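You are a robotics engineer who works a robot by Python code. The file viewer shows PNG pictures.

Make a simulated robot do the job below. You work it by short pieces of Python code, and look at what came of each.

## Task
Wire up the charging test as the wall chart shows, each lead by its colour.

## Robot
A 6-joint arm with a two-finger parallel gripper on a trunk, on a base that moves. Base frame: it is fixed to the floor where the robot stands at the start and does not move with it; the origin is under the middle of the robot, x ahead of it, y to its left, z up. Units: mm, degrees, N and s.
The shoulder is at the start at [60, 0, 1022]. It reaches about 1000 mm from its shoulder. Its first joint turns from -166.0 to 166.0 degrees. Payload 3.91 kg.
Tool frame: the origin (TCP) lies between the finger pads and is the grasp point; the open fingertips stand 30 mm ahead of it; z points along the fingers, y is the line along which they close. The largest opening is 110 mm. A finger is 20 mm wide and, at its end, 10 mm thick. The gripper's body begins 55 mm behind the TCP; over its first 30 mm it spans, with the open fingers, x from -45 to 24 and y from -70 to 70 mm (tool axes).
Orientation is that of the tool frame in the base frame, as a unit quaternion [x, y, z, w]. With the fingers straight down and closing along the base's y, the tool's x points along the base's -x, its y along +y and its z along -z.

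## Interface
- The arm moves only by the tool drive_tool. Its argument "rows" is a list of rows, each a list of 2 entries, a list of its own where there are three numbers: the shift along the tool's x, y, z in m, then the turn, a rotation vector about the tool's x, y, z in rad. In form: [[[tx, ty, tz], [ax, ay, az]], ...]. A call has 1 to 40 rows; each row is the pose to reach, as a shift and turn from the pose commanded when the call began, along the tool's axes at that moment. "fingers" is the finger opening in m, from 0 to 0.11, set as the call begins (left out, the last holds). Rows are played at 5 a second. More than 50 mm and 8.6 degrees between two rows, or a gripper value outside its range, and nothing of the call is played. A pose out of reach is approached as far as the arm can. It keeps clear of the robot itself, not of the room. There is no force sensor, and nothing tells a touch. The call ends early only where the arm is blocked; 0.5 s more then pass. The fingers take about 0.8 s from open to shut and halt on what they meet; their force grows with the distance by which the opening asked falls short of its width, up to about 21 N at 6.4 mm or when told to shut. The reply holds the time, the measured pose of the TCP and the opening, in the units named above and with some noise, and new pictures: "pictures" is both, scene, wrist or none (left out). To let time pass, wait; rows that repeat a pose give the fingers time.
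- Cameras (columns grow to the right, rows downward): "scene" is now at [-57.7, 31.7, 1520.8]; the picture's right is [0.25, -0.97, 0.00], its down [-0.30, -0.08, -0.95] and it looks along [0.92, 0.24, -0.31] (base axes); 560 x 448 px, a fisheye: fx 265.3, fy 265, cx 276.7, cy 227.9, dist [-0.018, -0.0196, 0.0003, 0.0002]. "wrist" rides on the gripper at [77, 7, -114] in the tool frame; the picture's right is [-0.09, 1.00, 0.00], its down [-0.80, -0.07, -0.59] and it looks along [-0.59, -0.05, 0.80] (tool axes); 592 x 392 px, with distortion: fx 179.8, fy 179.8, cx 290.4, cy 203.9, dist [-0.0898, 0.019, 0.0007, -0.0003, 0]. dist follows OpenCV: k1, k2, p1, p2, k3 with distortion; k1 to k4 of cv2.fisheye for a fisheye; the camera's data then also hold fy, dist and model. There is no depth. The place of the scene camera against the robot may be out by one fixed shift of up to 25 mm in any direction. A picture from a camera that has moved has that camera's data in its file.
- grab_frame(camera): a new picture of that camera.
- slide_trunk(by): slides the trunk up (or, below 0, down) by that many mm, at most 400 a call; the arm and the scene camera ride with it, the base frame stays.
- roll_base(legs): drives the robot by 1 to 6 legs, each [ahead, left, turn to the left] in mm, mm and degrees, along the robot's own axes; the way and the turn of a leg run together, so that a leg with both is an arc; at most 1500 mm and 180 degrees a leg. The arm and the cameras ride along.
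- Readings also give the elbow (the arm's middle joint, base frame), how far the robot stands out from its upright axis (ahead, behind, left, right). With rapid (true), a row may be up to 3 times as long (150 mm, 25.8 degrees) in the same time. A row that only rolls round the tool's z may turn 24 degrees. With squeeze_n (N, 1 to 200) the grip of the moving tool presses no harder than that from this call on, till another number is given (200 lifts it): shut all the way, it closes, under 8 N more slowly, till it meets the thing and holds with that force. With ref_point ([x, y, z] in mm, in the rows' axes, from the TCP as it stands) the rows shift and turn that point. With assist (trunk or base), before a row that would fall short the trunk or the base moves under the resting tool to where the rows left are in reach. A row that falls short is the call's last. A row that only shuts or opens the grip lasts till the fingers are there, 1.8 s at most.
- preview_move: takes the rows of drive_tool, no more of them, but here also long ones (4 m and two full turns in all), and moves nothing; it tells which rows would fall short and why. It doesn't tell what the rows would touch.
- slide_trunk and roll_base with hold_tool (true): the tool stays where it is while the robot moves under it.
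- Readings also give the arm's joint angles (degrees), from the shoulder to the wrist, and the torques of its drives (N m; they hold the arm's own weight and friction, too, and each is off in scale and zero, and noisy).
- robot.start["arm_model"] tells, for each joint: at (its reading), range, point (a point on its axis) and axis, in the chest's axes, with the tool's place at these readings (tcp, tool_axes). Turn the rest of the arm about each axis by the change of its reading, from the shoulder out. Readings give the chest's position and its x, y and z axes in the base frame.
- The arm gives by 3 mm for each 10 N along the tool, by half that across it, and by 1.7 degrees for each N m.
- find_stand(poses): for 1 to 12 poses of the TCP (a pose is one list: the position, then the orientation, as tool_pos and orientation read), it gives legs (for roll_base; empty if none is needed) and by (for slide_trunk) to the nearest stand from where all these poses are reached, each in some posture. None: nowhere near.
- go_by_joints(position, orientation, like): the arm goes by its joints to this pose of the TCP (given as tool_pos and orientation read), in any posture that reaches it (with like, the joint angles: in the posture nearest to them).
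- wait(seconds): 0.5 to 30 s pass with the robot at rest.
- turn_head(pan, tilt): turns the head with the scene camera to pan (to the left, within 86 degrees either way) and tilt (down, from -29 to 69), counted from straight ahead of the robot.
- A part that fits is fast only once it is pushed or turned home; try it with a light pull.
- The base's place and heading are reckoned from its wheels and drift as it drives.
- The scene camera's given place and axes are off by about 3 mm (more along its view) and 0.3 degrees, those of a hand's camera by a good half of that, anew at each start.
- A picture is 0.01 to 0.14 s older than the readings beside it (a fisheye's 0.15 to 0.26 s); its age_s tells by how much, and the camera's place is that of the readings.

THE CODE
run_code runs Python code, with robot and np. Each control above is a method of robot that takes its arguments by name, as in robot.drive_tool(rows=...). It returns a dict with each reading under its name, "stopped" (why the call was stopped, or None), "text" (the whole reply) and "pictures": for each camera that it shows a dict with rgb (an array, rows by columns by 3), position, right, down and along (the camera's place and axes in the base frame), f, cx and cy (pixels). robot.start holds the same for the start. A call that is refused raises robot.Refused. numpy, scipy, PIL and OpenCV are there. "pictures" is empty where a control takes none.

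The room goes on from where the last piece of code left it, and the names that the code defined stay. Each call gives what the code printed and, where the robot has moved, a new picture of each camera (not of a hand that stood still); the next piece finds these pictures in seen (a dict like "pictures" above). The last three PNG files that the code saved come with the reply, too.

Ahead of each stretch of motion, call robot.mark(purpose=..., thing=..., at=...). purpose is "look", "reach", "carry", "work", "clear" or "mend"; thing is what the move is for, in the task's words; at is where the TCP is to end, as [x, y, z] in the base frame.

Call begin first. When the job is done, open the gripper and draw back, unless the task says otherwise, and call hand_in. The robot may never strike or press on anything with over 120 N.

Request:
begin()

```text
The code runs in /workdir/runs/start0.
time_s: 0.0
tool_pos: [58.3, 449.0, 1156.3]
orientation: [-0.001, 1.0, 0.0, 0.001]
width: 110.0
joint angles: [-98.5, 18.5, 0.0, 77.1, 0.0, 84.3, 98.4]
joint torques: [0.05, -13.72, -0.84, -7.78, -0.93, 0.03, 0.11]
elbow: [45.9, 88.5, 1446.5]
trunk travel left (down, up): [-437.0, 103.0]
robot x, y, heading: [2.4, 0.5, -0.1]
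stands out: [280.0, 280.0, 519.0, 280.0]
chest position: [-0.9, 1.2, 1023.2]
chest axes: [[1.0, 0.0, 0.0006], [0.0, 1.0, -0.0013], [-0.0006, 0.0013, 1.0]]
head pan, tilt: [14.7, 17.8]
at 0 s; pictures: scene, wrist
```

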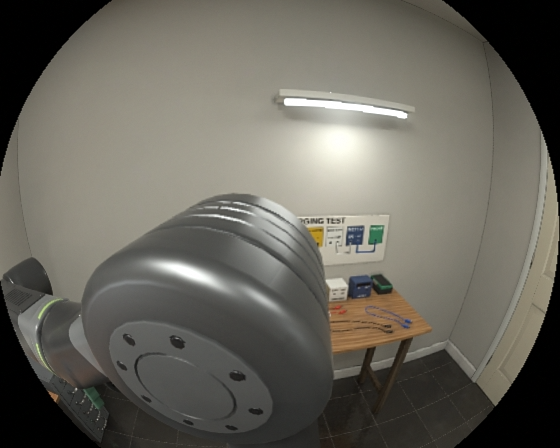

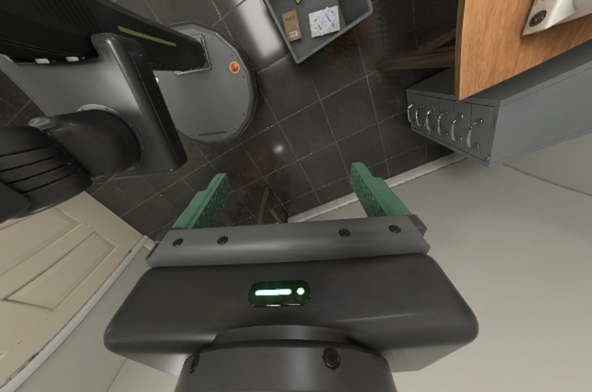

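```python
import cv2, json
from PIL import Image
s=robot.start
for k,v in s.items():
    if k=='pictures':
        for c,p in v.items():
            print(c,{a:(b if a!='rgb' else b.shape) for a,b in p.items()})
    else: print(k,v)
def save(rgb,name,box=None,z=3):
    im=Image.fromarray(np.asarray(rgb).astype(np.uint8))
    if box: im=im.crop(box)
    im=im.resize((int(im.width*z),int(im.height*z)),Image.BICUBIC)
    im.save(name)
save(s['pictures']['scene']['rgb'],'a.png',(270,190,460,370),6)
print([m for m in dir(robot) if not m.startswith('_')])
```

```text
stopped None
text time_s: 0.0
tool_pos: [58.3, 449.0, 1156.3]
orientation: [-0.001, 1.0, 0.0, 0.001]
width: 110.0
joint angles: [-98.5, 18.5, 0.0, 77.1, 0.0, 84.3, 98.4]
joint torques: [0.05, -13.72, -0.84, -7.78, -0.93, 0.03, 0.11]
elbow: [45.9, 88.5, 1446.5]
trunk travel left (down, up): [-437.0, 103.0]
robot x, y, heading: [2.4, 0.5, -0.1]
stands out: [280.0, 280.0, 519.0, 280.0]
chest position: [-0.9, 1.2, 1023.2]
chest axes: [[1.0, 0.0, 0.0006], [0.0, 1.0, -0.0013], [-0.0006, 0.0013, 1.0]]
head pan, tilt: [14.7, 17.8]
time_s 0.0
tool_pos [58.3, 449.0, 1156.3]
orientation [-0.001, 1.0, 0.0, 0.001]
width 110.0
joint angles [-98.5, 18.5, 0.0, 77.1, 0.0, 84.3, 98.4]
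joint torques [0.05, -13.72, -0.84, -7.78, -0.93, 0.03, 0.11]
elbow [45.9, 88.5, 1446.5]
trunk travel left (down, up) [-437.0, 103.0]
robot x, y, heading [2.4, 0.5, -0.1]
stands out [280.0, 280.0, 519.0, 280.0]
chest position [-0.9, 1.2, 1023.2]
chest axes [[1.0, 0.0, 0.0006], [0.0, 1.0, -0.0013], [-0.0006, 0.0013, 1.0]]
head pan, tilt [14.7, 17.8]
scene {'position': array([ -57.7,   31.7, 1520.8]), 'right': array([ 0.2541, -0.9672,  0.0014]), 'down': array([-0.2958, -0.0791, -0.952 ]), 'along': array([ 0.9208,  0.2415, -0.3062]), 'f': 265.3, 'cx': 276.7, 'cy': 227.9, 'fy': 265.0, 'dist': array([-0.018 , -0.0196,  0.0003,  0.0002]), 'model': 'fisheye', 'age_s': 0.232, 'rgb': (448, 560, 3)}
wrist {'position': array([ -19.9,  454.8, 1271. ]), 'right': array([8.500e-02, 9.964e-01, 1.000e-04]), 'down': array([ 0.8002, -0.0683,  0.5959]), 'along': array([ 0.5937, -0.0505, -0.8031]), 'f': 179.8, 'cx': 290.4, 'cy': 203.9, 'fy': 179.8, 'dist': array([-0.0898,  0.019 ,  0.0007, -0.0003,  0.    ]), 'model': 'radial', 'age_s': 0.031, 'rgb': (392, 592, 3)}
arm_model {'at': [-98.49, 18.52, 0.0, 77.1, -0.01, 84.32, 98.36], 'range': [[-164.0, 164.0], [-84.0, 118.0], [0.0, 0.0], [2.0, 152.0], [-164.0, 164.0], [-115.0, 115.0], [-172.0, 172.0]], 'point': [[60.5, -1.1, -179.9], [60.6, -1.3, 0.1], [54.7, 39.1, 122.5], [47.7, 86.4, 423.8], [31.5, 195.0, 362.9], [59.9, 445.6, 339.3], [59.8, 445.7, 269.3]], 'axis': [[-0.0006, 0.0013, -1.0], [-0.989, -0.1476, 0.0004], [0.0, 0.0, 0.0], [-0.989, -0.1476, 0.0004], [-0.147, 0.9844, -0.0966], [-0.989, -0.1477, 0.0003], [-0.0006, 0.0024, -1.0]], 'slides': [False, False, False, False, False, False, False], 'tcp': [59.7, 446.1, 134.3], 'tool_axes': [[-1.0, -0.0022, 0.0006], [-0.0022, 1.0, 0.0024], [-0.0006, 0.0024, -1.0]]}
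['Refused', 'start']
at 0 s; pictures: a.png
```

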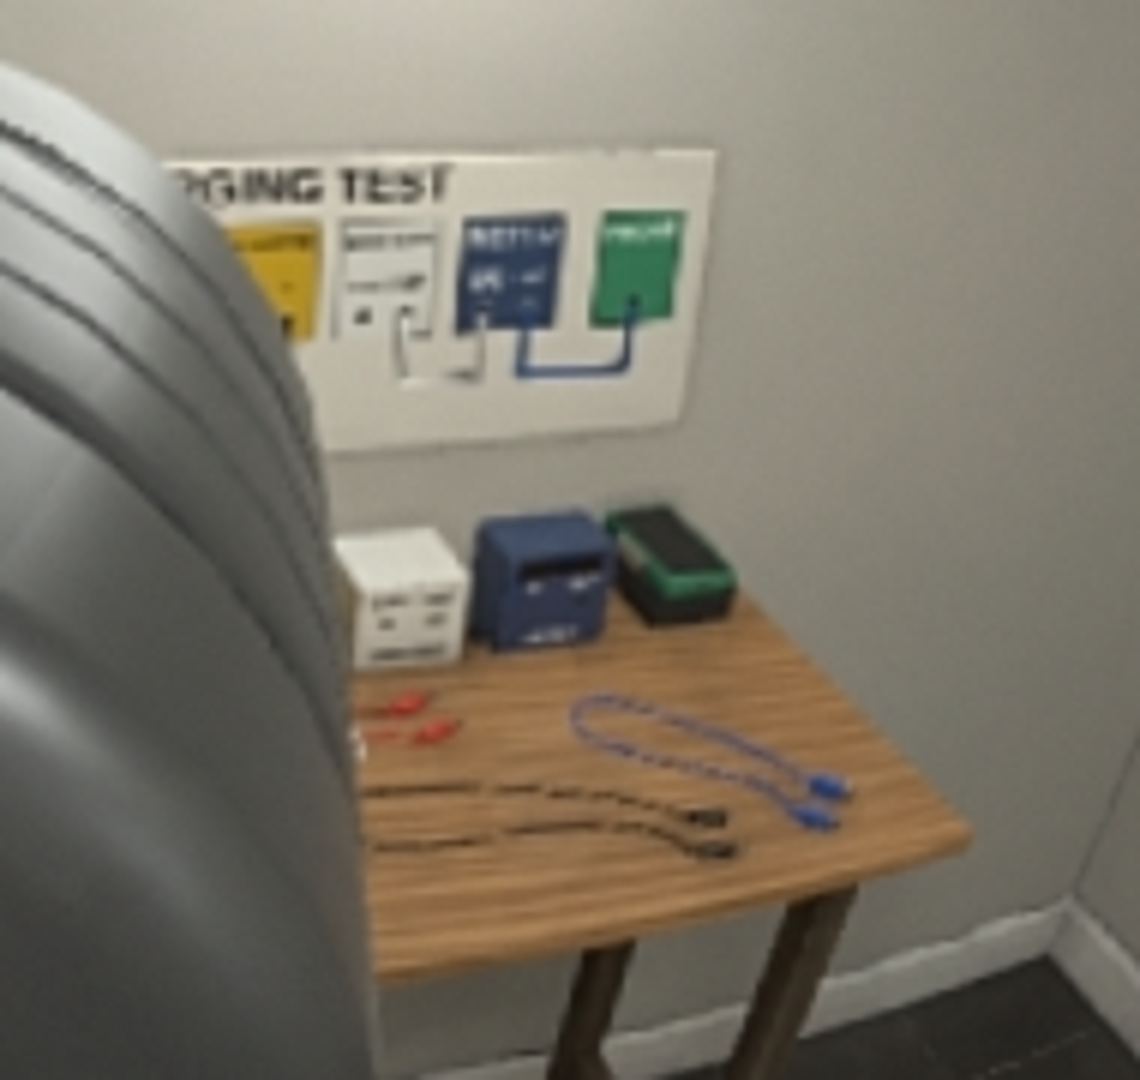

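```python
from scipy.spatial.transform import Rotation as R
np.set_printoptions(precision=2,suppress=True,linewidth=160)
def Kof(p): return np.array([[p['f'],0,p['cx']],[0,p.get('fy',p['f']),p['cy']],[0,0,1.]])
def Rof(p): return np.array([p['right'],p['down'],p['along']]).T
def ray(p,uv):
    uv=np.array(uv,float).reshape(-1,1,2)
    if p['model']=='fisheye':
        n=cv2.fisheye.undistortPoints(uv,Kof(p),np.array(p['dist'],float)).reshape(-1,2)
    else:
        n=cv2.undistortPointsIter(uv,Kof(p),np.array(p['dist'],float),None,None,(cv2.TERM_CRITERIA_COUNT|cv2.TERM_CRITERIA_EPS,100,1e-9)).reshape(-1,2)
    d=np.c_[n,np.ones(len(n))]@Rof(p).T
    d/=np.linalg.norm(d,axis=1)[:,None]
    return d[0] if len(d)==1 else d
def proj(p,X):
    X=np.array(X,float).reshape(-1,3)
    c=(X-p['position'])@Rof(p)
    if p['model']=='fisheye':
        r=np.hypot(c[:,0],c[:,1])+1e-12; th=np.arctan2(r,c[:,2]); k=p['dist']
        td=th*(1+k[0]*th**2+k[1]*th**4+k[2]*th**6+k[3]*th**8)
        x=c[:,0]/r*td; y=c[:,1]/r*td
    else:
        a=c[:,0]/c[:,2]; b=c[:,1]/c[:,2]; k1,k2,p1,p2,k3=p['dist']; r2=a*a+b*b
        g=1+k1*r2+k2*r2**2+k3*r2**3
        x=a*g+2*p1*a*b+p2*(r2+2*a*a); y=b*g+p1*(r2+2*b*b)+2*p2*a*b
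    o=np.c_[p['f']*x+p['cx'],p.get('fy',p['f'])*y+p['cy']]
    return o[0] if len(o)==1 else o
def onz(p,uv,z):
    d=ray(p,uv); o=np.array(p['position'])
    if d.ndim==1: return o+d*(z-o[2])/d[2]
    return o+d*((z-o[2])/d[:,2])[:,None]
def onplane(p,uv,P0,n):
    d=ray(p,uv); o=np.array(p['position']); n=np.array(n,float)
    t=((np.array(P0)-o)@n)/(d@n)
    return o+d*t if d.ndim==1 else o+d*t[:,None]
def tri(obs):
    A=np.zeros((3,3));b=np.zeros(3)
    for p,uv in obs:
        d=ray(p,uv);M=np.eye(3)-np.outer(d,d);A+=M;b+=M@np.array(p['position'])
    X=np.linalg.solve(A,b)
    return X,[np.round(proj(p,X)-np.array(uv),1) for p,uv in obs]
p0=s['pictures']['scene']; w0=s['pictures']['wrist']
print('floor: leg foot',onz(p0,(377,412),0),'wall base',onz(p0,(445,349),0),onz(p0,(345,378),0))
for z in (700,750,800,850,900):
    print(z,onz(p0,[(431.5,328),(333,352),(392,287),(340,300)],z).round())
save(p0['rgb'],'a.png',(270,260,560,448),4)
save(w0['rgb'],'b.png',None,2)
```

```text
floor: leg foot [ 944.01 -373.18    0.  ] wall base [ 1602.41 -1027.65     0.  ] [1244.85 -133.68   -0.  ]
700 [[1006. -503.  700.]
 [ 792.    4.  700.]
 [1421. -332.  700.]
 [1221.   -1.  700.]]
750 [[ 941. -471.  750.]
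 [ 740.    6.  750.]
 [1331. -309.  750.]
 [1143.    1.  750.]]
800 [[ 876. -438.  800.]
 [ 688.    8.  800.]
 [1241. -287.  800.]
 [1065.    3.  800.]]
850 [[ 811. -405.  850.]
 [ 636.    9.  850.]
 [1151. -265.  850.]
 [ 987.    5.  850.]]
900 [[ 747. -373.  900.]
 [ 585.   11.  900.]
 [1061. -243.  900.]
 [ 910.    7.  900.]]
at 0 s; pictures: a.png, b.png
```

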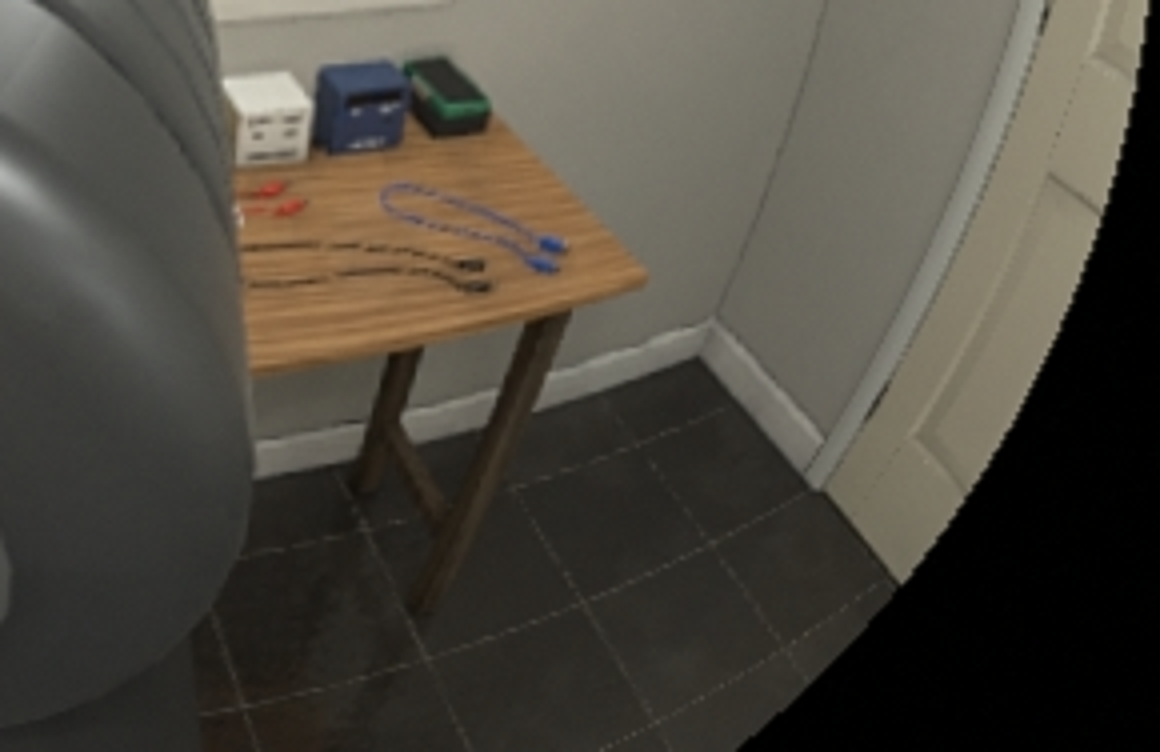

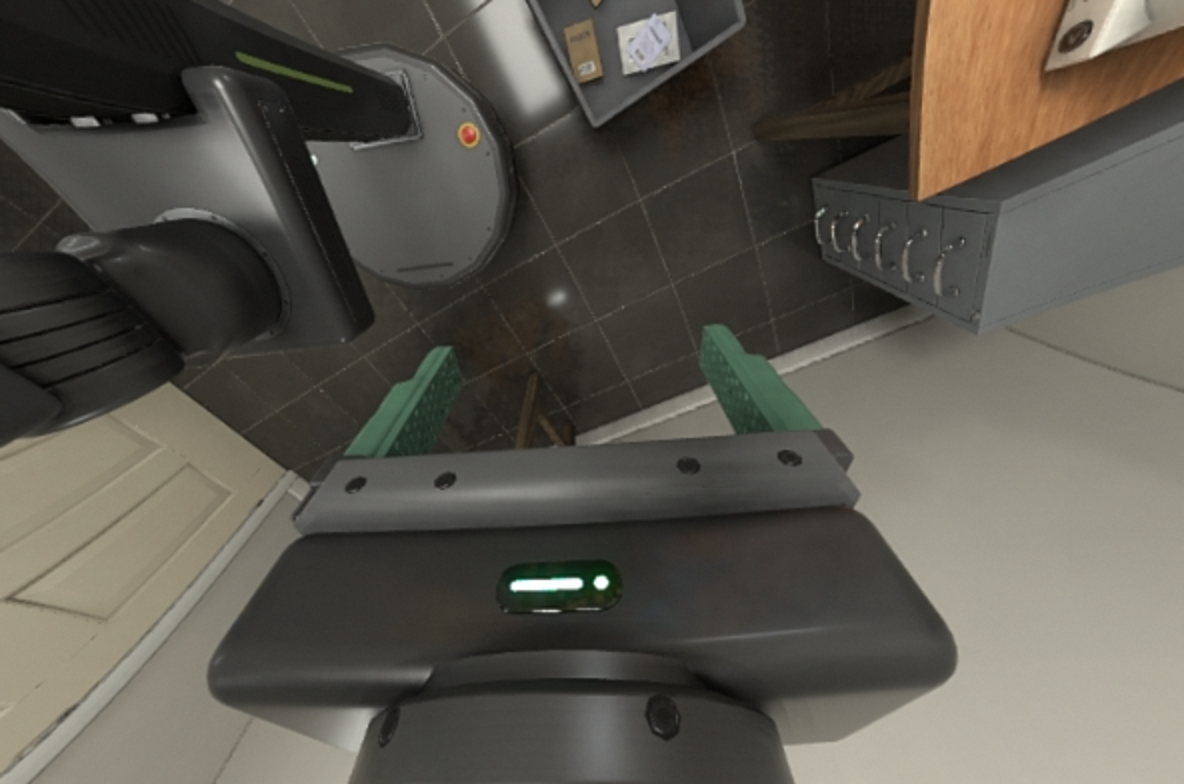

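```python
for n,uv in dict(leftleg=(267,186),leftleg2=(286,214),crate=(298,63),crate2=(372,10),crate3=(265,0),leg_other=(378,64),cab=(411,128),wall1=(290,218),wall2=(455,153)).items():
    print(n,onz(w0,uv,0).round(), onz(w0,uv,200).round())
AM=s['arm_model']
def rot(ax,deg):
    ax=np.array(ax,float);n=np.linalg.norm(ax)
    return np.eye(3) if n<1e-6 else R.from_rotvec(ax/n*np.radians(deg)).as_matrix()
def fk(q,chest=None):
    Rm=np.eye(3);t=np.zeros(3);pts=[]
    for i in range(7):
        p=np.array(AM['point'][i]);pts.append(Rm@p+t)
        Ri=rot(AM['axis'][i],q[i]-AM['at'][i])
        t=Rm@(p-Ri@p)+t;Rm=Rm@Ri
    return Rm@np.array(AM['tcp'])+t, Rm@np.array(AM['tool_axes']).T, np.array(pts)
for q in ([0,0,0,0,0,0,0],[0,0,0,90,0,90,0],[0,45,0,60,0,75,0],AM['at']):
    P,Rm,pts=fk(q);print(q,P,'\n',Rm,'\n',pts)
```

```text
leftleg [721. 199.   0.] [604. 239. 200.]
leftleg2 [1031.  325.    0.] [866. 345. 200.]
crate [-84. 505.   0.] [-74. 497. 200.]
crate2 [-290.  902.    0.] [-248.  832.  200.]
crate3 [-368.  357.    0.] [-313.  372.  200.]
leg_other [-52. 972.   0.] [-47. 890. 200.]
cab [ 332. 1272.    0.] [ 277. 1143.  200.]
wall1 [1083.  357.    0.] [909. 373. 200.]
wall2 [ 537. 1689.    0.] [ 450. 1495.  200.]
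[0, 0, 0, 0, 0, 0, 0] [ 61.33 -67.61 994.97] 
 [[ 1. -0.  0.]
 [ 0.  1. -0.]
 [-0.  0.  1.]] 
 [[  60.5    -1.1  -179.9 ]
 [  60.64   -1.33    0.1 ]
 [  60.73   -1.58  129.13]
 [  10.96   -1.9   430.11]
 [  61.04   -2.09  545.25]
 [  61.14  -67.49  789.97]
 [  61.23  -67.52  859.97]]
[0, 0, 0, 90, 0, 90, 0] [370.71 -66.56 174.85] 
 [[-1.  0. -0.]
 [ 0.  1.  0.]
 [ 0.  0. -1.]] 
 [[  60.5    -1.1  -179.9 ]
 [  60.64   -1.33    0.1 ]
 [  60.73   -1.58  129.13]
 [  10.96   -1.9   430.11]
 [ 126.1    -1.88  380.03]
 [ 370.9   -66.97  379.85]
 [ 370.8   -66.81  309.85]]
[0, 45, 0, 60, 0, 75, 0] [664.07 -66.33  -7.42] 
 [[-1.  0. -0.]
 [ 0.  1.  0.]
 [ 0.  0. -1.]] 
 [[  60.5    -1.1  -179.9 ]
 [  60.64   -1.33    0.1 ]
 [ 151.94   -1.53   91.27]
 [ 329.58   -1.8   339.29]
 [ 427.83   -1.73  261.12]
 [ 664.27  -66.74  197.59]
 [ 664.17  -66.58  127.59]]
[-98.49, 18.52, 0.0, 77.1, -0.01, 84.32, 98.36] [ 59.7 446.1 134.3] 
 [[-1. -0. -0.]
 [-0.  1.  0.]
 [ 0.  0. -1.]] 
 [[  60.5   -1.1 -179.9]
 [  60.6   -1.3    0.1]
 [  54.7   39.1  122.5]
 [  47.7   86.4  423.8]
 [  31.5  195.   362.9]
 [  59.9  445.6  339.3]
 [  59.8  445.7  269.3]]
at 0 s; pictures: none, as the robot has not moved
```

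```python
robot.mark(purpose="look",thing="wall chart and bench",at=[58,449,1156])
r=robot.turn_head(pan=-25,tilt=38)
print(r['text'])
p1=r['pictures']['scene']
print({a:b for a,b in p1.items() if a!='rgb'})
save(p1['rgb'],'a.png',(60,80,340,330),4)
```

```text
time_s: 1.5
tool_pos: [58.3, 449.4, 1156.2]
orientation: [-0.001, 1.0, -0.001, 0.001]
width: 110.0
joint angles: [-98.5, 18.6, 0.0, 77.0, 0.0, 84.4, 98.4]
joint torques: [0.17, -13.66, -0.9, -7.72, -0.92, 0.1, 0.09]
elbow: [47.1, 90.8, 1445.6]
trunk travel left (down, up): [-437.0, 103.0]
robot x, y, heading: [2.4, 0.5, -0.1]
stands out: [280.0, 280.0, 519.0, 280.0]
chest position: [-0.9, 1.2, 1023.2]
chest axes: [[1.0, 0.0, 0.0006], [0.0, 1.0, -0.0013], [-0.0006, 0.0013, 1.0]]
head pan, tilt: [-25.0, 38.1]
{'position': array([ -75. ,  -43. , 1481.1]), 'right': array([-0.42, -0.91,  0.  ]), 'down': array([-0.56,  0.26, -0.79]), 'along': array([ 0.71, -0.33, -0.62]), 'f': 265.3, 'cx': 276.7, 'cy': 227.9, 'fy': 265.0, 'dist': array([-0.02, -0.02,  0.  ,  0.  ]), 'model': 'fisheye', 'age_s': 0.221}
at 1 s; pictures: scene, wrist, a.png
```

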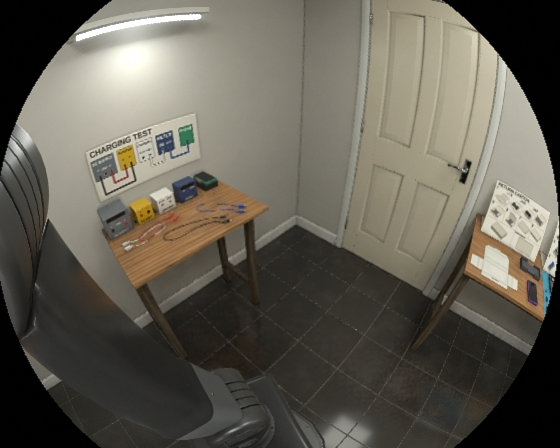

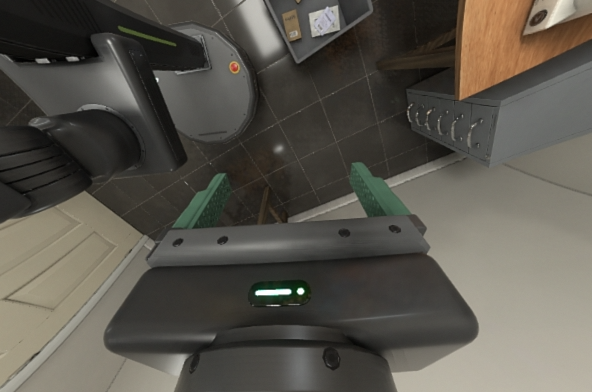

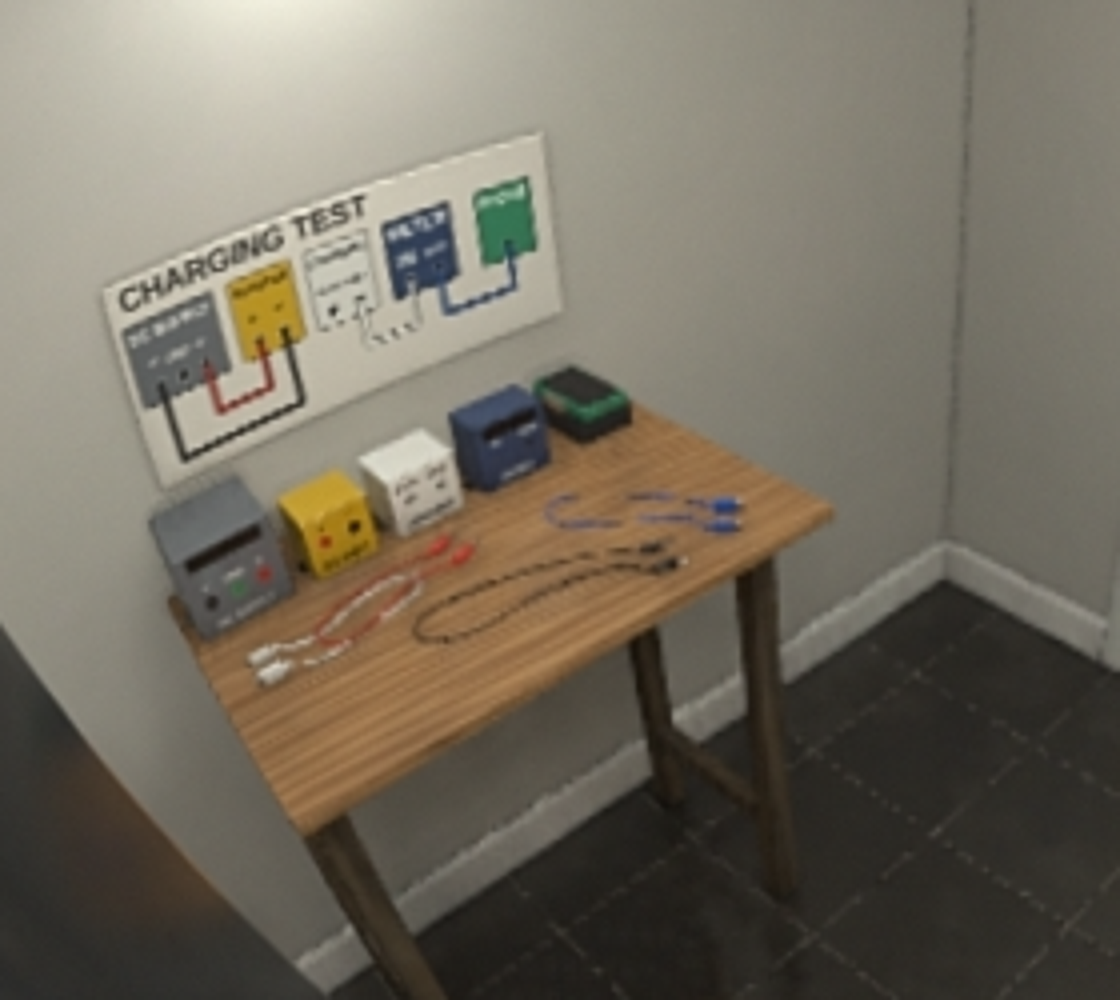

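```python
def avg(cam,n=8):
    ps=[robot.grab_frame(camera=cam)['pictures'][cam] for _ in range(n)]
    p=dict(ps[-1]); p['rgb']=np.mean([q['rgb'].astype(float) for q in ps],0)
    for k in ('position','right','down','along'): p[k]=np.mean([q[k] for q in ps],0)
    p['all']=ps
    return p
p1=avg('scene',6)
print([q['position'] for q in p1['all']], np.std([q['rgb'][150:250,100:200].astype(float) for q in p1['all']],0).mean())
c=lambda x,y:(60+x/4-.375,80+y/4-.375)
print('feet',onz(p1,[(257.5,305),(186,357),(229,281)],0))
for z in (730,750,770,790):
    X=onz(p1,[c(835,510),c(305,828),c(168,600)],z);print(z,X.round().tolist(),np.degrees(np.arctan2(X[0,0]-X[1,0],X[1,1]-X[0,1])))
print(robot.grab_frame(camera='wrist')['text'])
```

```text
[array([ -75. ,  -43. , 1481.1]), array([ -75. ,  -43. , 1481.1]), array([ -75. ,  -43. , 1481.1]), array([ -75. ,  -43. , 1481.1]), array([ -75. ,  -43. , 1481.1]), array([ -75. ,  -43. , 1481.1])] 0.7040750533523935
feet [[ 927.46 -369.49    0.  ]
 [ 718.54  192.78    0.  ]
 [1212.92 -258.47    0.  ]]
730 [[970.0, -485.0, 730.0], [688.0, 214.0, 730.0], [1183.0, 419.0, 730.0]] 21.927259622960058
750 [[942.0, -473.0, 750.0], [668.0, 208.0, 750.0], [1149.0, 406.0, 750.0]] 21.92725962296006
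770 [[914.0, -461.0, 770.0], [647.0, 201.0, 770.0], [1116.0, 394.0, 770.0]] 21.92725962296006
790 [[886.0, -449.0, 790.0], [627.0, 194.0, 790.0], [1082.0, 382.0, 790.0]] 21.92725962296006
taken
at 1 s; pictures: none, as the robot has not moved
```

```python
robot.mark(purpose="reach",thing="bench with the charging test",at=[330,191,1156])
r=robot.roll_base(legs=[[389,-329,22]])
print(r['text'])
p2=avg('scene',8)
print({a:b for a,b in p2.items() if a not in('rgb','all')})
```

```text
time_s: 4.6
tool_pos: [336.8, 181.7, 1155.0]
orientation: [-0.195, 0.981, -0.001, 0.001]
width: 110.0
joint angles: [-98.5, 18.6, 0.0, 77.0, 0.0, 84.4, 98.4]
joint torques: [-0.03, -13.28, -0.95, -8.1, -1.02, 0.14, 0.14]
elbow: [465.6, -153.8, 1443.7]
trunk travel left (down, up): [-437.0, 103.0]
robot x, y, heading: [453.5, -259.8, 22.4]
stands out: [280.0, 280.0, 520.0, 280.0]
chest position: [453.7, -255.7, 1022.1]
chest axes: [[0.9244, 0.3813, 0.0009], [-0.3813, 0.9244, -0.0015], [-0.0014, 0.0011, 1.0]]
head pan, tilt: [-25.0, 38.1]
{'position': array([ 401.8, -324.8, 1481.1]), 'right': array([-0.05, -1.  ,  0.  ]), 'down': array([-0.62,  0.03, -0.79]), 'along': array([ 0.79, -0.04, -0.62]), 'f': 265.3, 'cx': 276.7, 'cy': 227.9, 'fy': 265.0, 'dist': array([-0.02, -0.02,  0.  ,  0.  ]), 'model': 'fisheye', 'age_s': 0.223}
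at 5 s; pictures: scene, wrist
```

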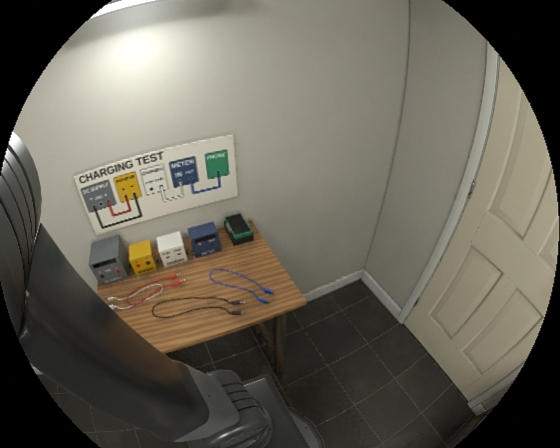

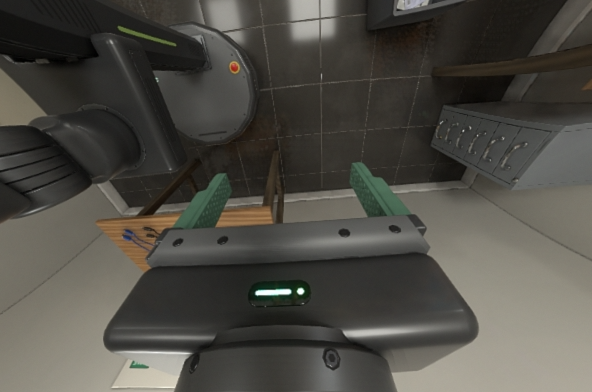

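```python
HD=22.3
O=np.array([453.5,-259.8,0]); RW=rot([0,0,1],HD)
def W2B(X): return np.array(X,float)@RW.T+O
def B2W(X): return (np.array(X,float)-O)@RW
def toW(p):
    q=dict(p); q['position']=B2W(p['position'])
    for k in ('right','down','along'): q[k]=np.array(p[k])@RW
    return q
def rectify(p,P0,ex,ey,w,h,s=1.,interp=cv2.INTER_CUBIC):
    # P0 top-left; ex to right, ey down; w,h in mm; s px per mm
    gx,gy=np.meshgrid(np.arange(int(w*s))/s,np.arange(int(h*s))/s)
    X=np.array(P0,float)+gx.reshape(-1,1)*np.array(ex,float)+gy.reshape(-1,1)*np.array(ey,float)
    uv=proj(p,X).astype(np.float32)
    return np.clip(cv2.remap(np.asarray(p['rgb']).astype(np.float32),uv[:,0].reshape(gx.shape),uv[:,1].reshape(gx.shape),interp),0,255).astype(np.uint8)
P0,P1,P2=toW(p0),toW(p1),toW(p2)
save(p2['rgb'],'a.png',(65,125,320,360),5)
print(tri([(P1,c(835,510)),(P2,(306,301.5))]))
print(tri([(P1,c(543,132)),(P2,(233.5,135))]),tri([(P1,c(100,288)),(P2,(74,173.5))]))
```

```text
(array([ 339.84, -342.62,  785.25]), [array([-1.3, -0.3]), array([1.7, 1. ])])
(array([ 765.01, -271.06, 1205.67]), [array([-0.2, -0.4]), array([0.3, 0.6])]) (array([ 803.38,  306.63, 1204.3 ]), [array([-0.3, -0.6]), array([0.3, 0.8])])
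at 5 s; pictures: a.png
```

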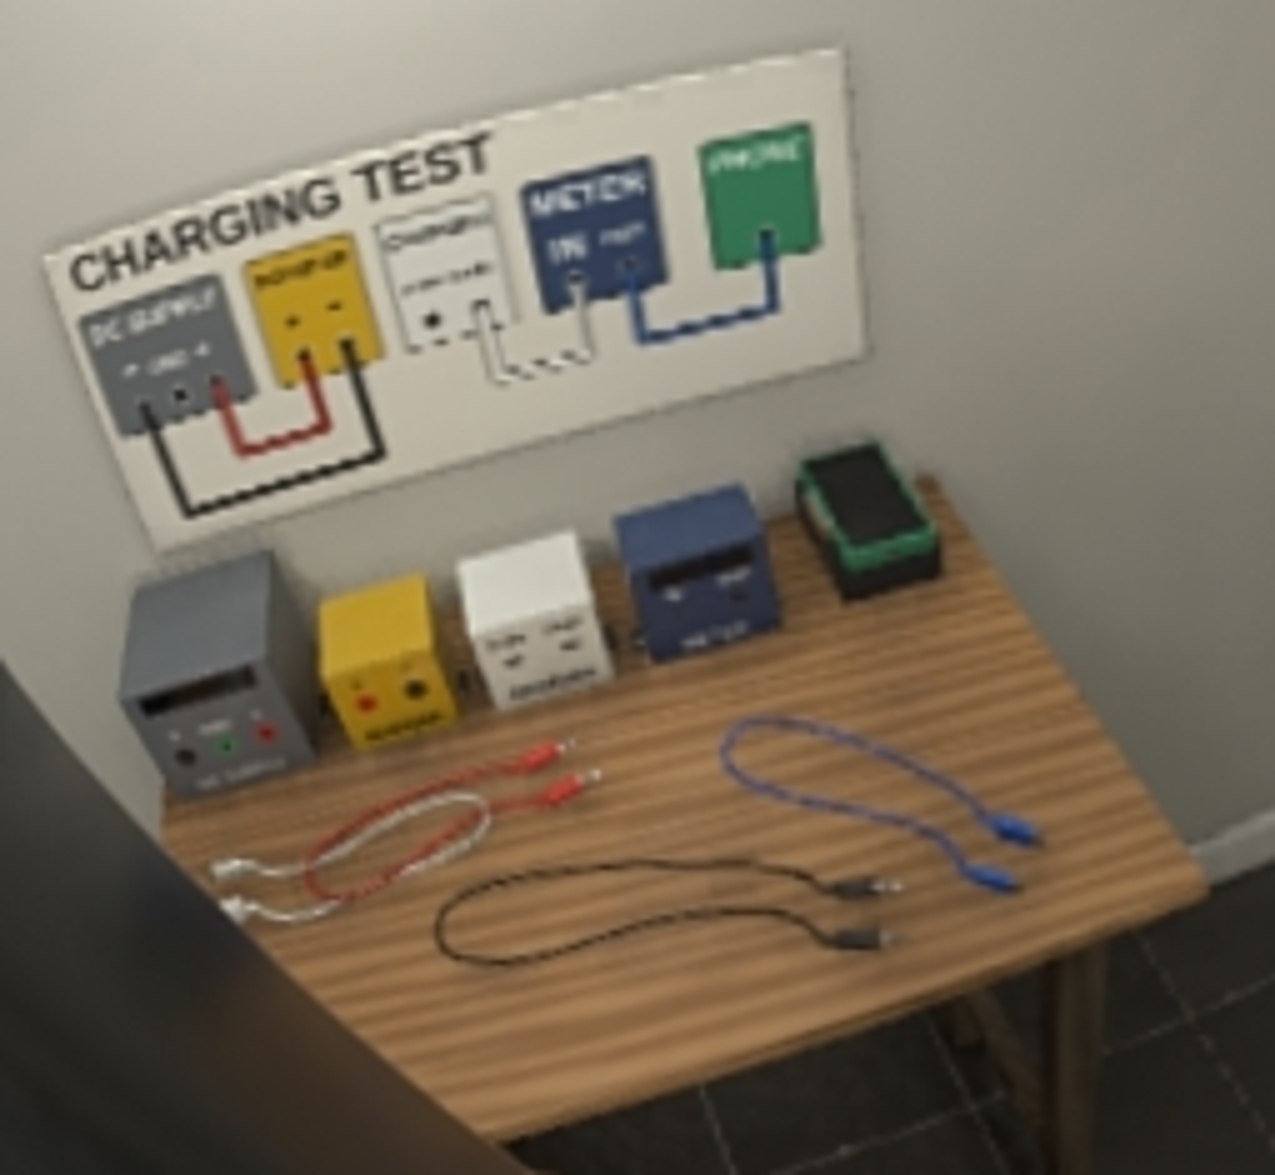

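```python
save(rectify(P2,[800,330,1230],[0,-1,0],[0,0,-1],640,480,2),'a.png',z=1)
def grid(img,P0,s,step=50,ax=('v','u')):
    img=img.copy()
    return img
def topview(p,z,u0,u1,v0,v1,s=2,name='b.png',step=50,pts=None):
    im=rectify(p,[u1,v1,z],[0,-1,0],[-1,0,0],v1-v0,u1-u0,s).copy()
    for v in range(int(np.ceil(v0/step)*step),int(v1)+1,step):
        x=int(round((v1-v)*s)); cv2.line(im,(x,0),(x,10),(255,255,0),1); cv2.putText(im,str(v),(x-14,24),0,.42,(255,255,0),1)
        for u in range(int(np.ceil(u0/step)*step),int(u1)+1,step):
            cv2.circle(im,(x,int(round((u1-u)*s))),1,(0,255,255),-1)
    for u in range(int(np.ceil(u0/step)*step),int(u1)+1,step):
        y=int(round((u1-u)*s)); cv2.line(im,(0,y),(10,y),(255,255,0),1); cv2.putText(im,str(u),(12,y+4),0,.42,(255,255,0),1)
    if pts is not None:
        for X in pts: cv2.drawMarker(im,(int(round((v1-X[1])*s)),int(round((u1-X[0])*s))),(255,0,255),cv2.MARKER_CROSS,10,1)
    Image.fromarray(im).save(name); return im
topview(P2,790,300,860,-380,380,1.7)
topview(P1,790,300,860,-380,380,1.7,'c.png');
```

```text
at 5 s; pictures: a.png, b.png, c.png
```

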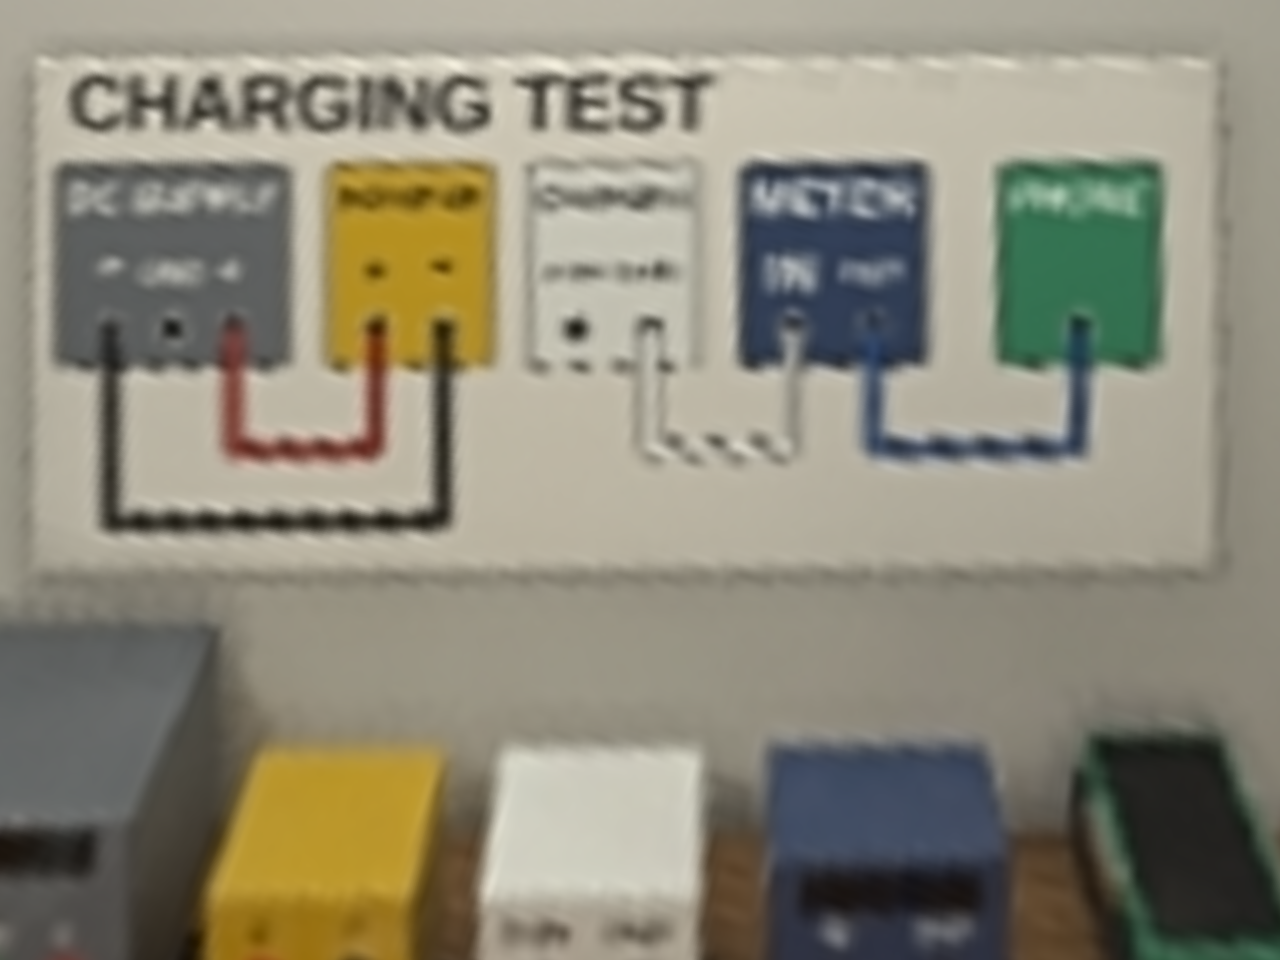

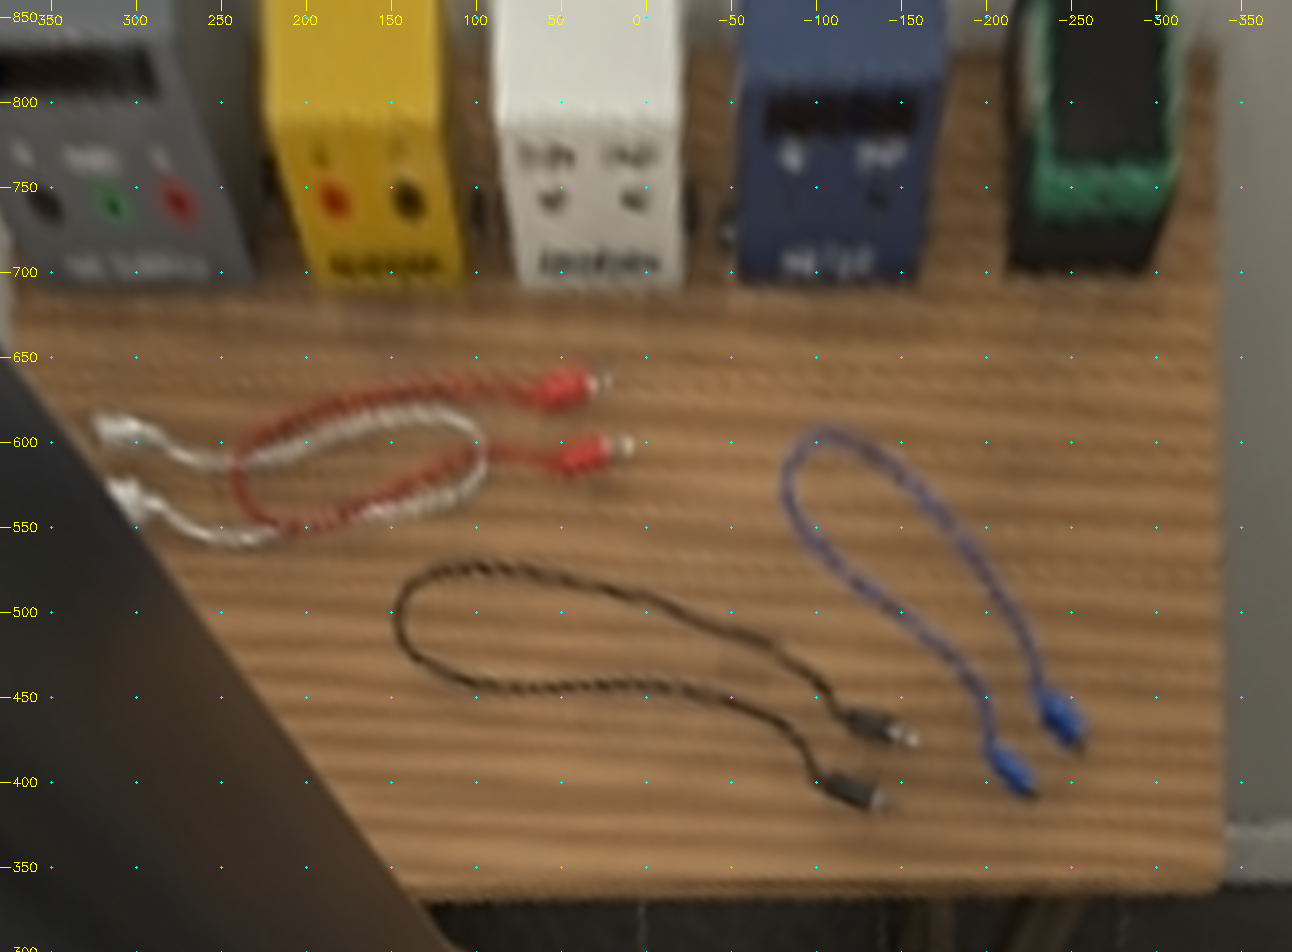

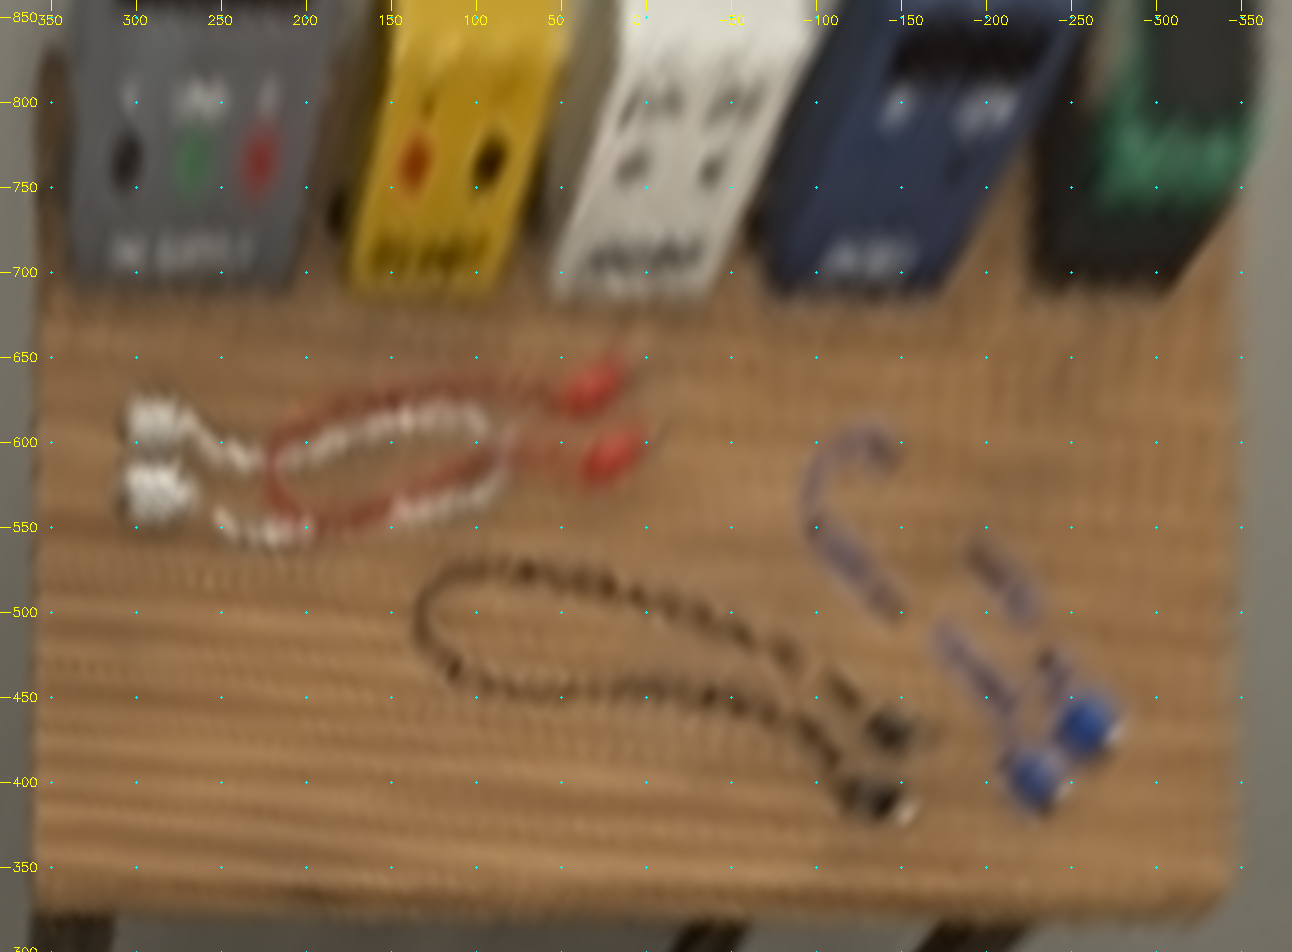

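```python
from scipy.spatial.transform import Slerp
RD=np.diag([-1.,1,-1])
def Rt(yaw=0,lean=0,roll=0):
    # tool axes in W; plug direction (-x) has heading yaw; lean>0: fingers tip forward (plug nose up)
    return rot([0,0,1],yaw)@rot([0,1,0],-lean)@rot([1,0,0],roll)@RD
def poseW(r): return B2W(r['tool_pos']), RW.T@R.from_quat(r['orientation']).as_matrix()
def ypr(Rm):
    a=R.from_matrix(Rm@RD.T).as_euler('ZYX',degrees=True); return np.array([a[0],-a[1],a[2]])
last=r
CMD=poseW(r)
def show(r):
    P,Rm=poseW(r); print('t',r['time_s'],'P',P,'ylr',ypr(Rm),'w',r['width'],'stop',r['stopped'],'\n  q',r['joint angles'],'tq',r['joint torques'])
def plan(wps,v=45,w=7.5,acc=0.4,blend=0.35,start=None,vend=None):
    # wps: list of (P,R). returns poses, one per row; corners are rounded
    P0,R0=start or CMD
    Ps=np.array([P0]+[np.array(a,float) for a,b in wps]); Rs=R.from_matrix([R0]+[b for a,b in wps])
    d=np.maximum(np.linalg.norm(np.diff(Ps,axis=0),axis=1)/v,np.degrees((Rs[:-1].inv()*Rs[1:]).magnitude())/w)+1e-6
    S=np.r_[0,np.cumsum(d)]; T=S[-1]; sl=Slerp(S,Rs)
    def pos(s): return np.array([np.interp(s,S,Ps[:,k]) for k in range(3)])
    def bp(s):
        for i in range(1,len(S)-1):
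            b=blend*min(d[i-1],d[i])
            if abs(s-S[i])<b:
                t=(s-S[i]+b)/(2*b); return (1-t)**2*pos(S[i]-b)+2*t*(1-t)*Ps[i]+t*t*pos(S[i]+b)
        return pos(s)
    ta=min(1/acc,np.sqrt(T/acc)); vm=acc*ta; TT=T/vm+ta; n=max(1,int(np.ceil(TT)))
    out=[]
    for k in range(1,n+1):
        t=TT*k/n
        s_=.5*acc*t*t if t<ta else (T-.5*acc*(TT-t)**2 if t>TT-ta else .5*acc*ta*ta+vm*(t-ta))
        s_=min(max(s_,0),T); out.append((bp(s_),sl([s_]).as_matrix()[0]))
    return out
def rows_of(poses,start=None):
    P0,R0=start or CMD
    return [[(R0.T@(P-P0)/1000).tolist(),R.from_matrix(R0.T@Rm).as_rotvec().tolist()] for P,Rm in poses]
LOG=[]
def play(poses,fingers=None,**kw):
    global CMD,last
    a=dict(rows=rows_of(poses),**kw)
    if fingers is not None: a['fingers']=fingers/1000
    r=robot.drive_tool(**a); last=r; LOG.append(r)
    CMD=poses[-1] if not r['stopped'] else poseW(r)
    show(r); P,Rm=poseW(r); print('  err',P-poses[-1][0],'rows',len(poses))
    if r['stopped']: print(r['text'])
    return r
def go(wps,fingers=None,v=45,w=7.5,acc=0.4,blend=.35,**kw): return play(plan(wps,v,w,acc,blend),fingers,**kw)
def prev(wps,**kw): print(robot.preview_move(rows=rows_of(plan(wps,**kw)))['text'])
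def mark(purpose,thing,P): robot.mark(purpose=purpose,thing=thing,at=[round(float(x),1) for x in W2B(P)])
V={}
def snap(name,n=6):
    p=toW(avg('wrist',n)); p['tool']=poseW(last); p['width']=last['width']; p.pop('all'); V[name]=p; return p
print(CMD[0],ypr(CMD[1]))
wp=[([380,360,1060],Rt(0)),([600,180,930],Rt(0))]
prev(wp)
mark('reach','red and white leads',wp[-1][0])
go(wp,fingers=34)
a=snap('a'); save(a['rgb'],'a.png',(0,0,592,300),2.6)
```

```text
[  59.56  452.76 1155.  ] [ 0.19  0.09 -0.13]
every row is in reach
t 9.1 P [599.91 179.05 929.7 ] ylr [-0.15 -0.09  0.13] w 34.1 stop None 
  q [-24.6, 45.8, 0.0, 74.1, 0.3, 60.2, 24.7] tq [-0.21, -21.78, -0.84, -6.01, -0.82, -0.02, 0.11]
  err [-0.09 -0.95 -0.3 ] rows 18
at 9 s; pictures: scene, wrist, a.png
```

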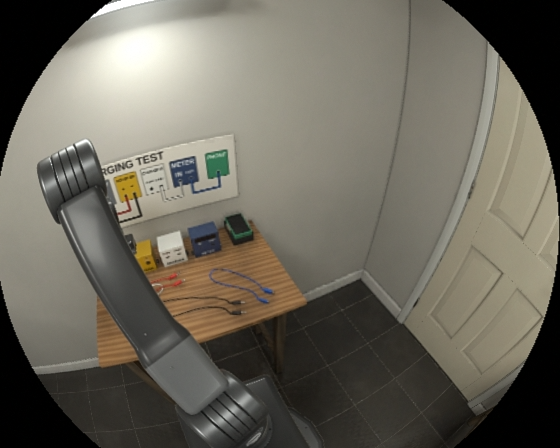

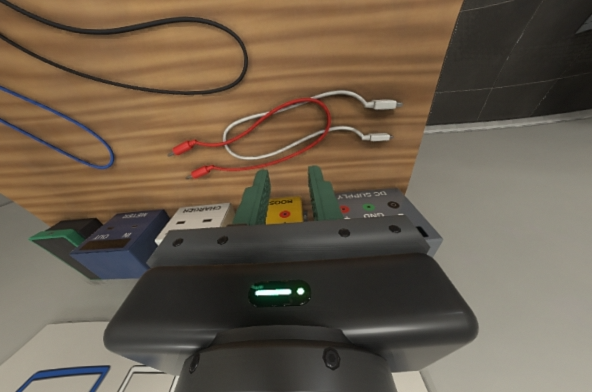

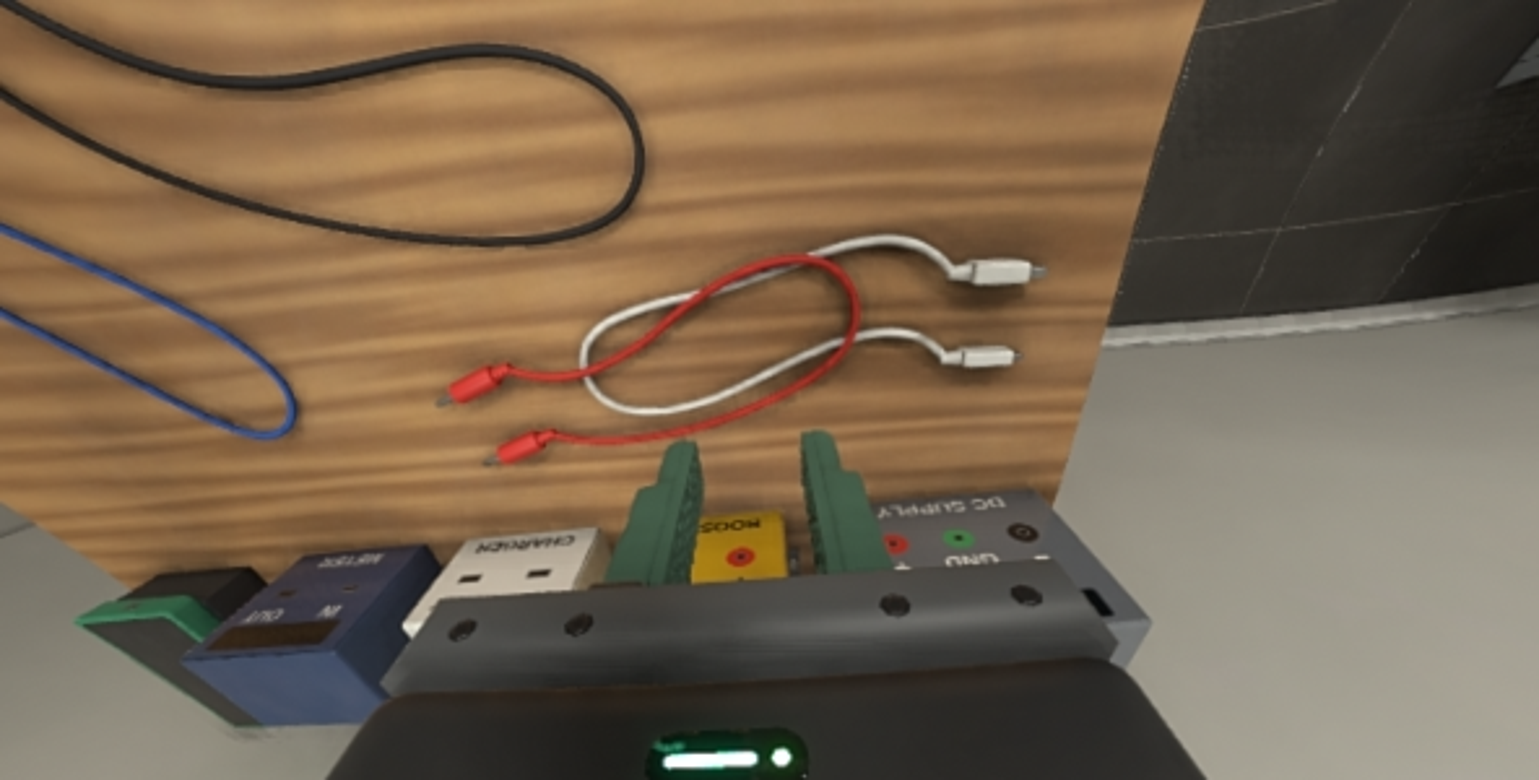

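```python
topview(a,790,420,760,-150,380,2.4,'b.png')
def faceview(p,u,v0,v1,z0,z1,s=3,name='c.png',step=20,pts=None):
    im=rectify(p,[u,v1,z1],[0,-1,0],[0,0,-1],v1-v0,z1-z0,s).copy()
    for v in range(int(np.ceil(v0/step)*step),int(v1)+1,step):
        x=int(round((v1-v)*s)); cv2.line(im,(x,0),(x,10),(255,255,0),1); cv2.putText(im,str(v),(x-14,24),0,.42,(255,255,0),1)
    for z in range(int(np.ceil(z0/step)*step),int(z1)+1,step):
        y=int(round((z1-z)*s)); cv2.line(im,(0,y),(10,y),(255,255,0),1); cv2.putText(im,str(z),(12,y+4),0,.42,(255,255,0),1)
    if pts is not None:
        for X in pts: cv2.drawMarker(im,(int(round((v1-X[1])*s)),int(round((z1-X[2])*s))),(255,0,255),cv2.MARKER_CROSS,10,1)
    if name: Image.fromarray(im).save(name)
    return im
faceview(a,690,-330,380,770,920,2.2,'c.png')
save(a['rgb'],'a.png',(150,70,430,200),5.5)
```

```text
at 9 s; pictures: b.png, c.png, a.png
```

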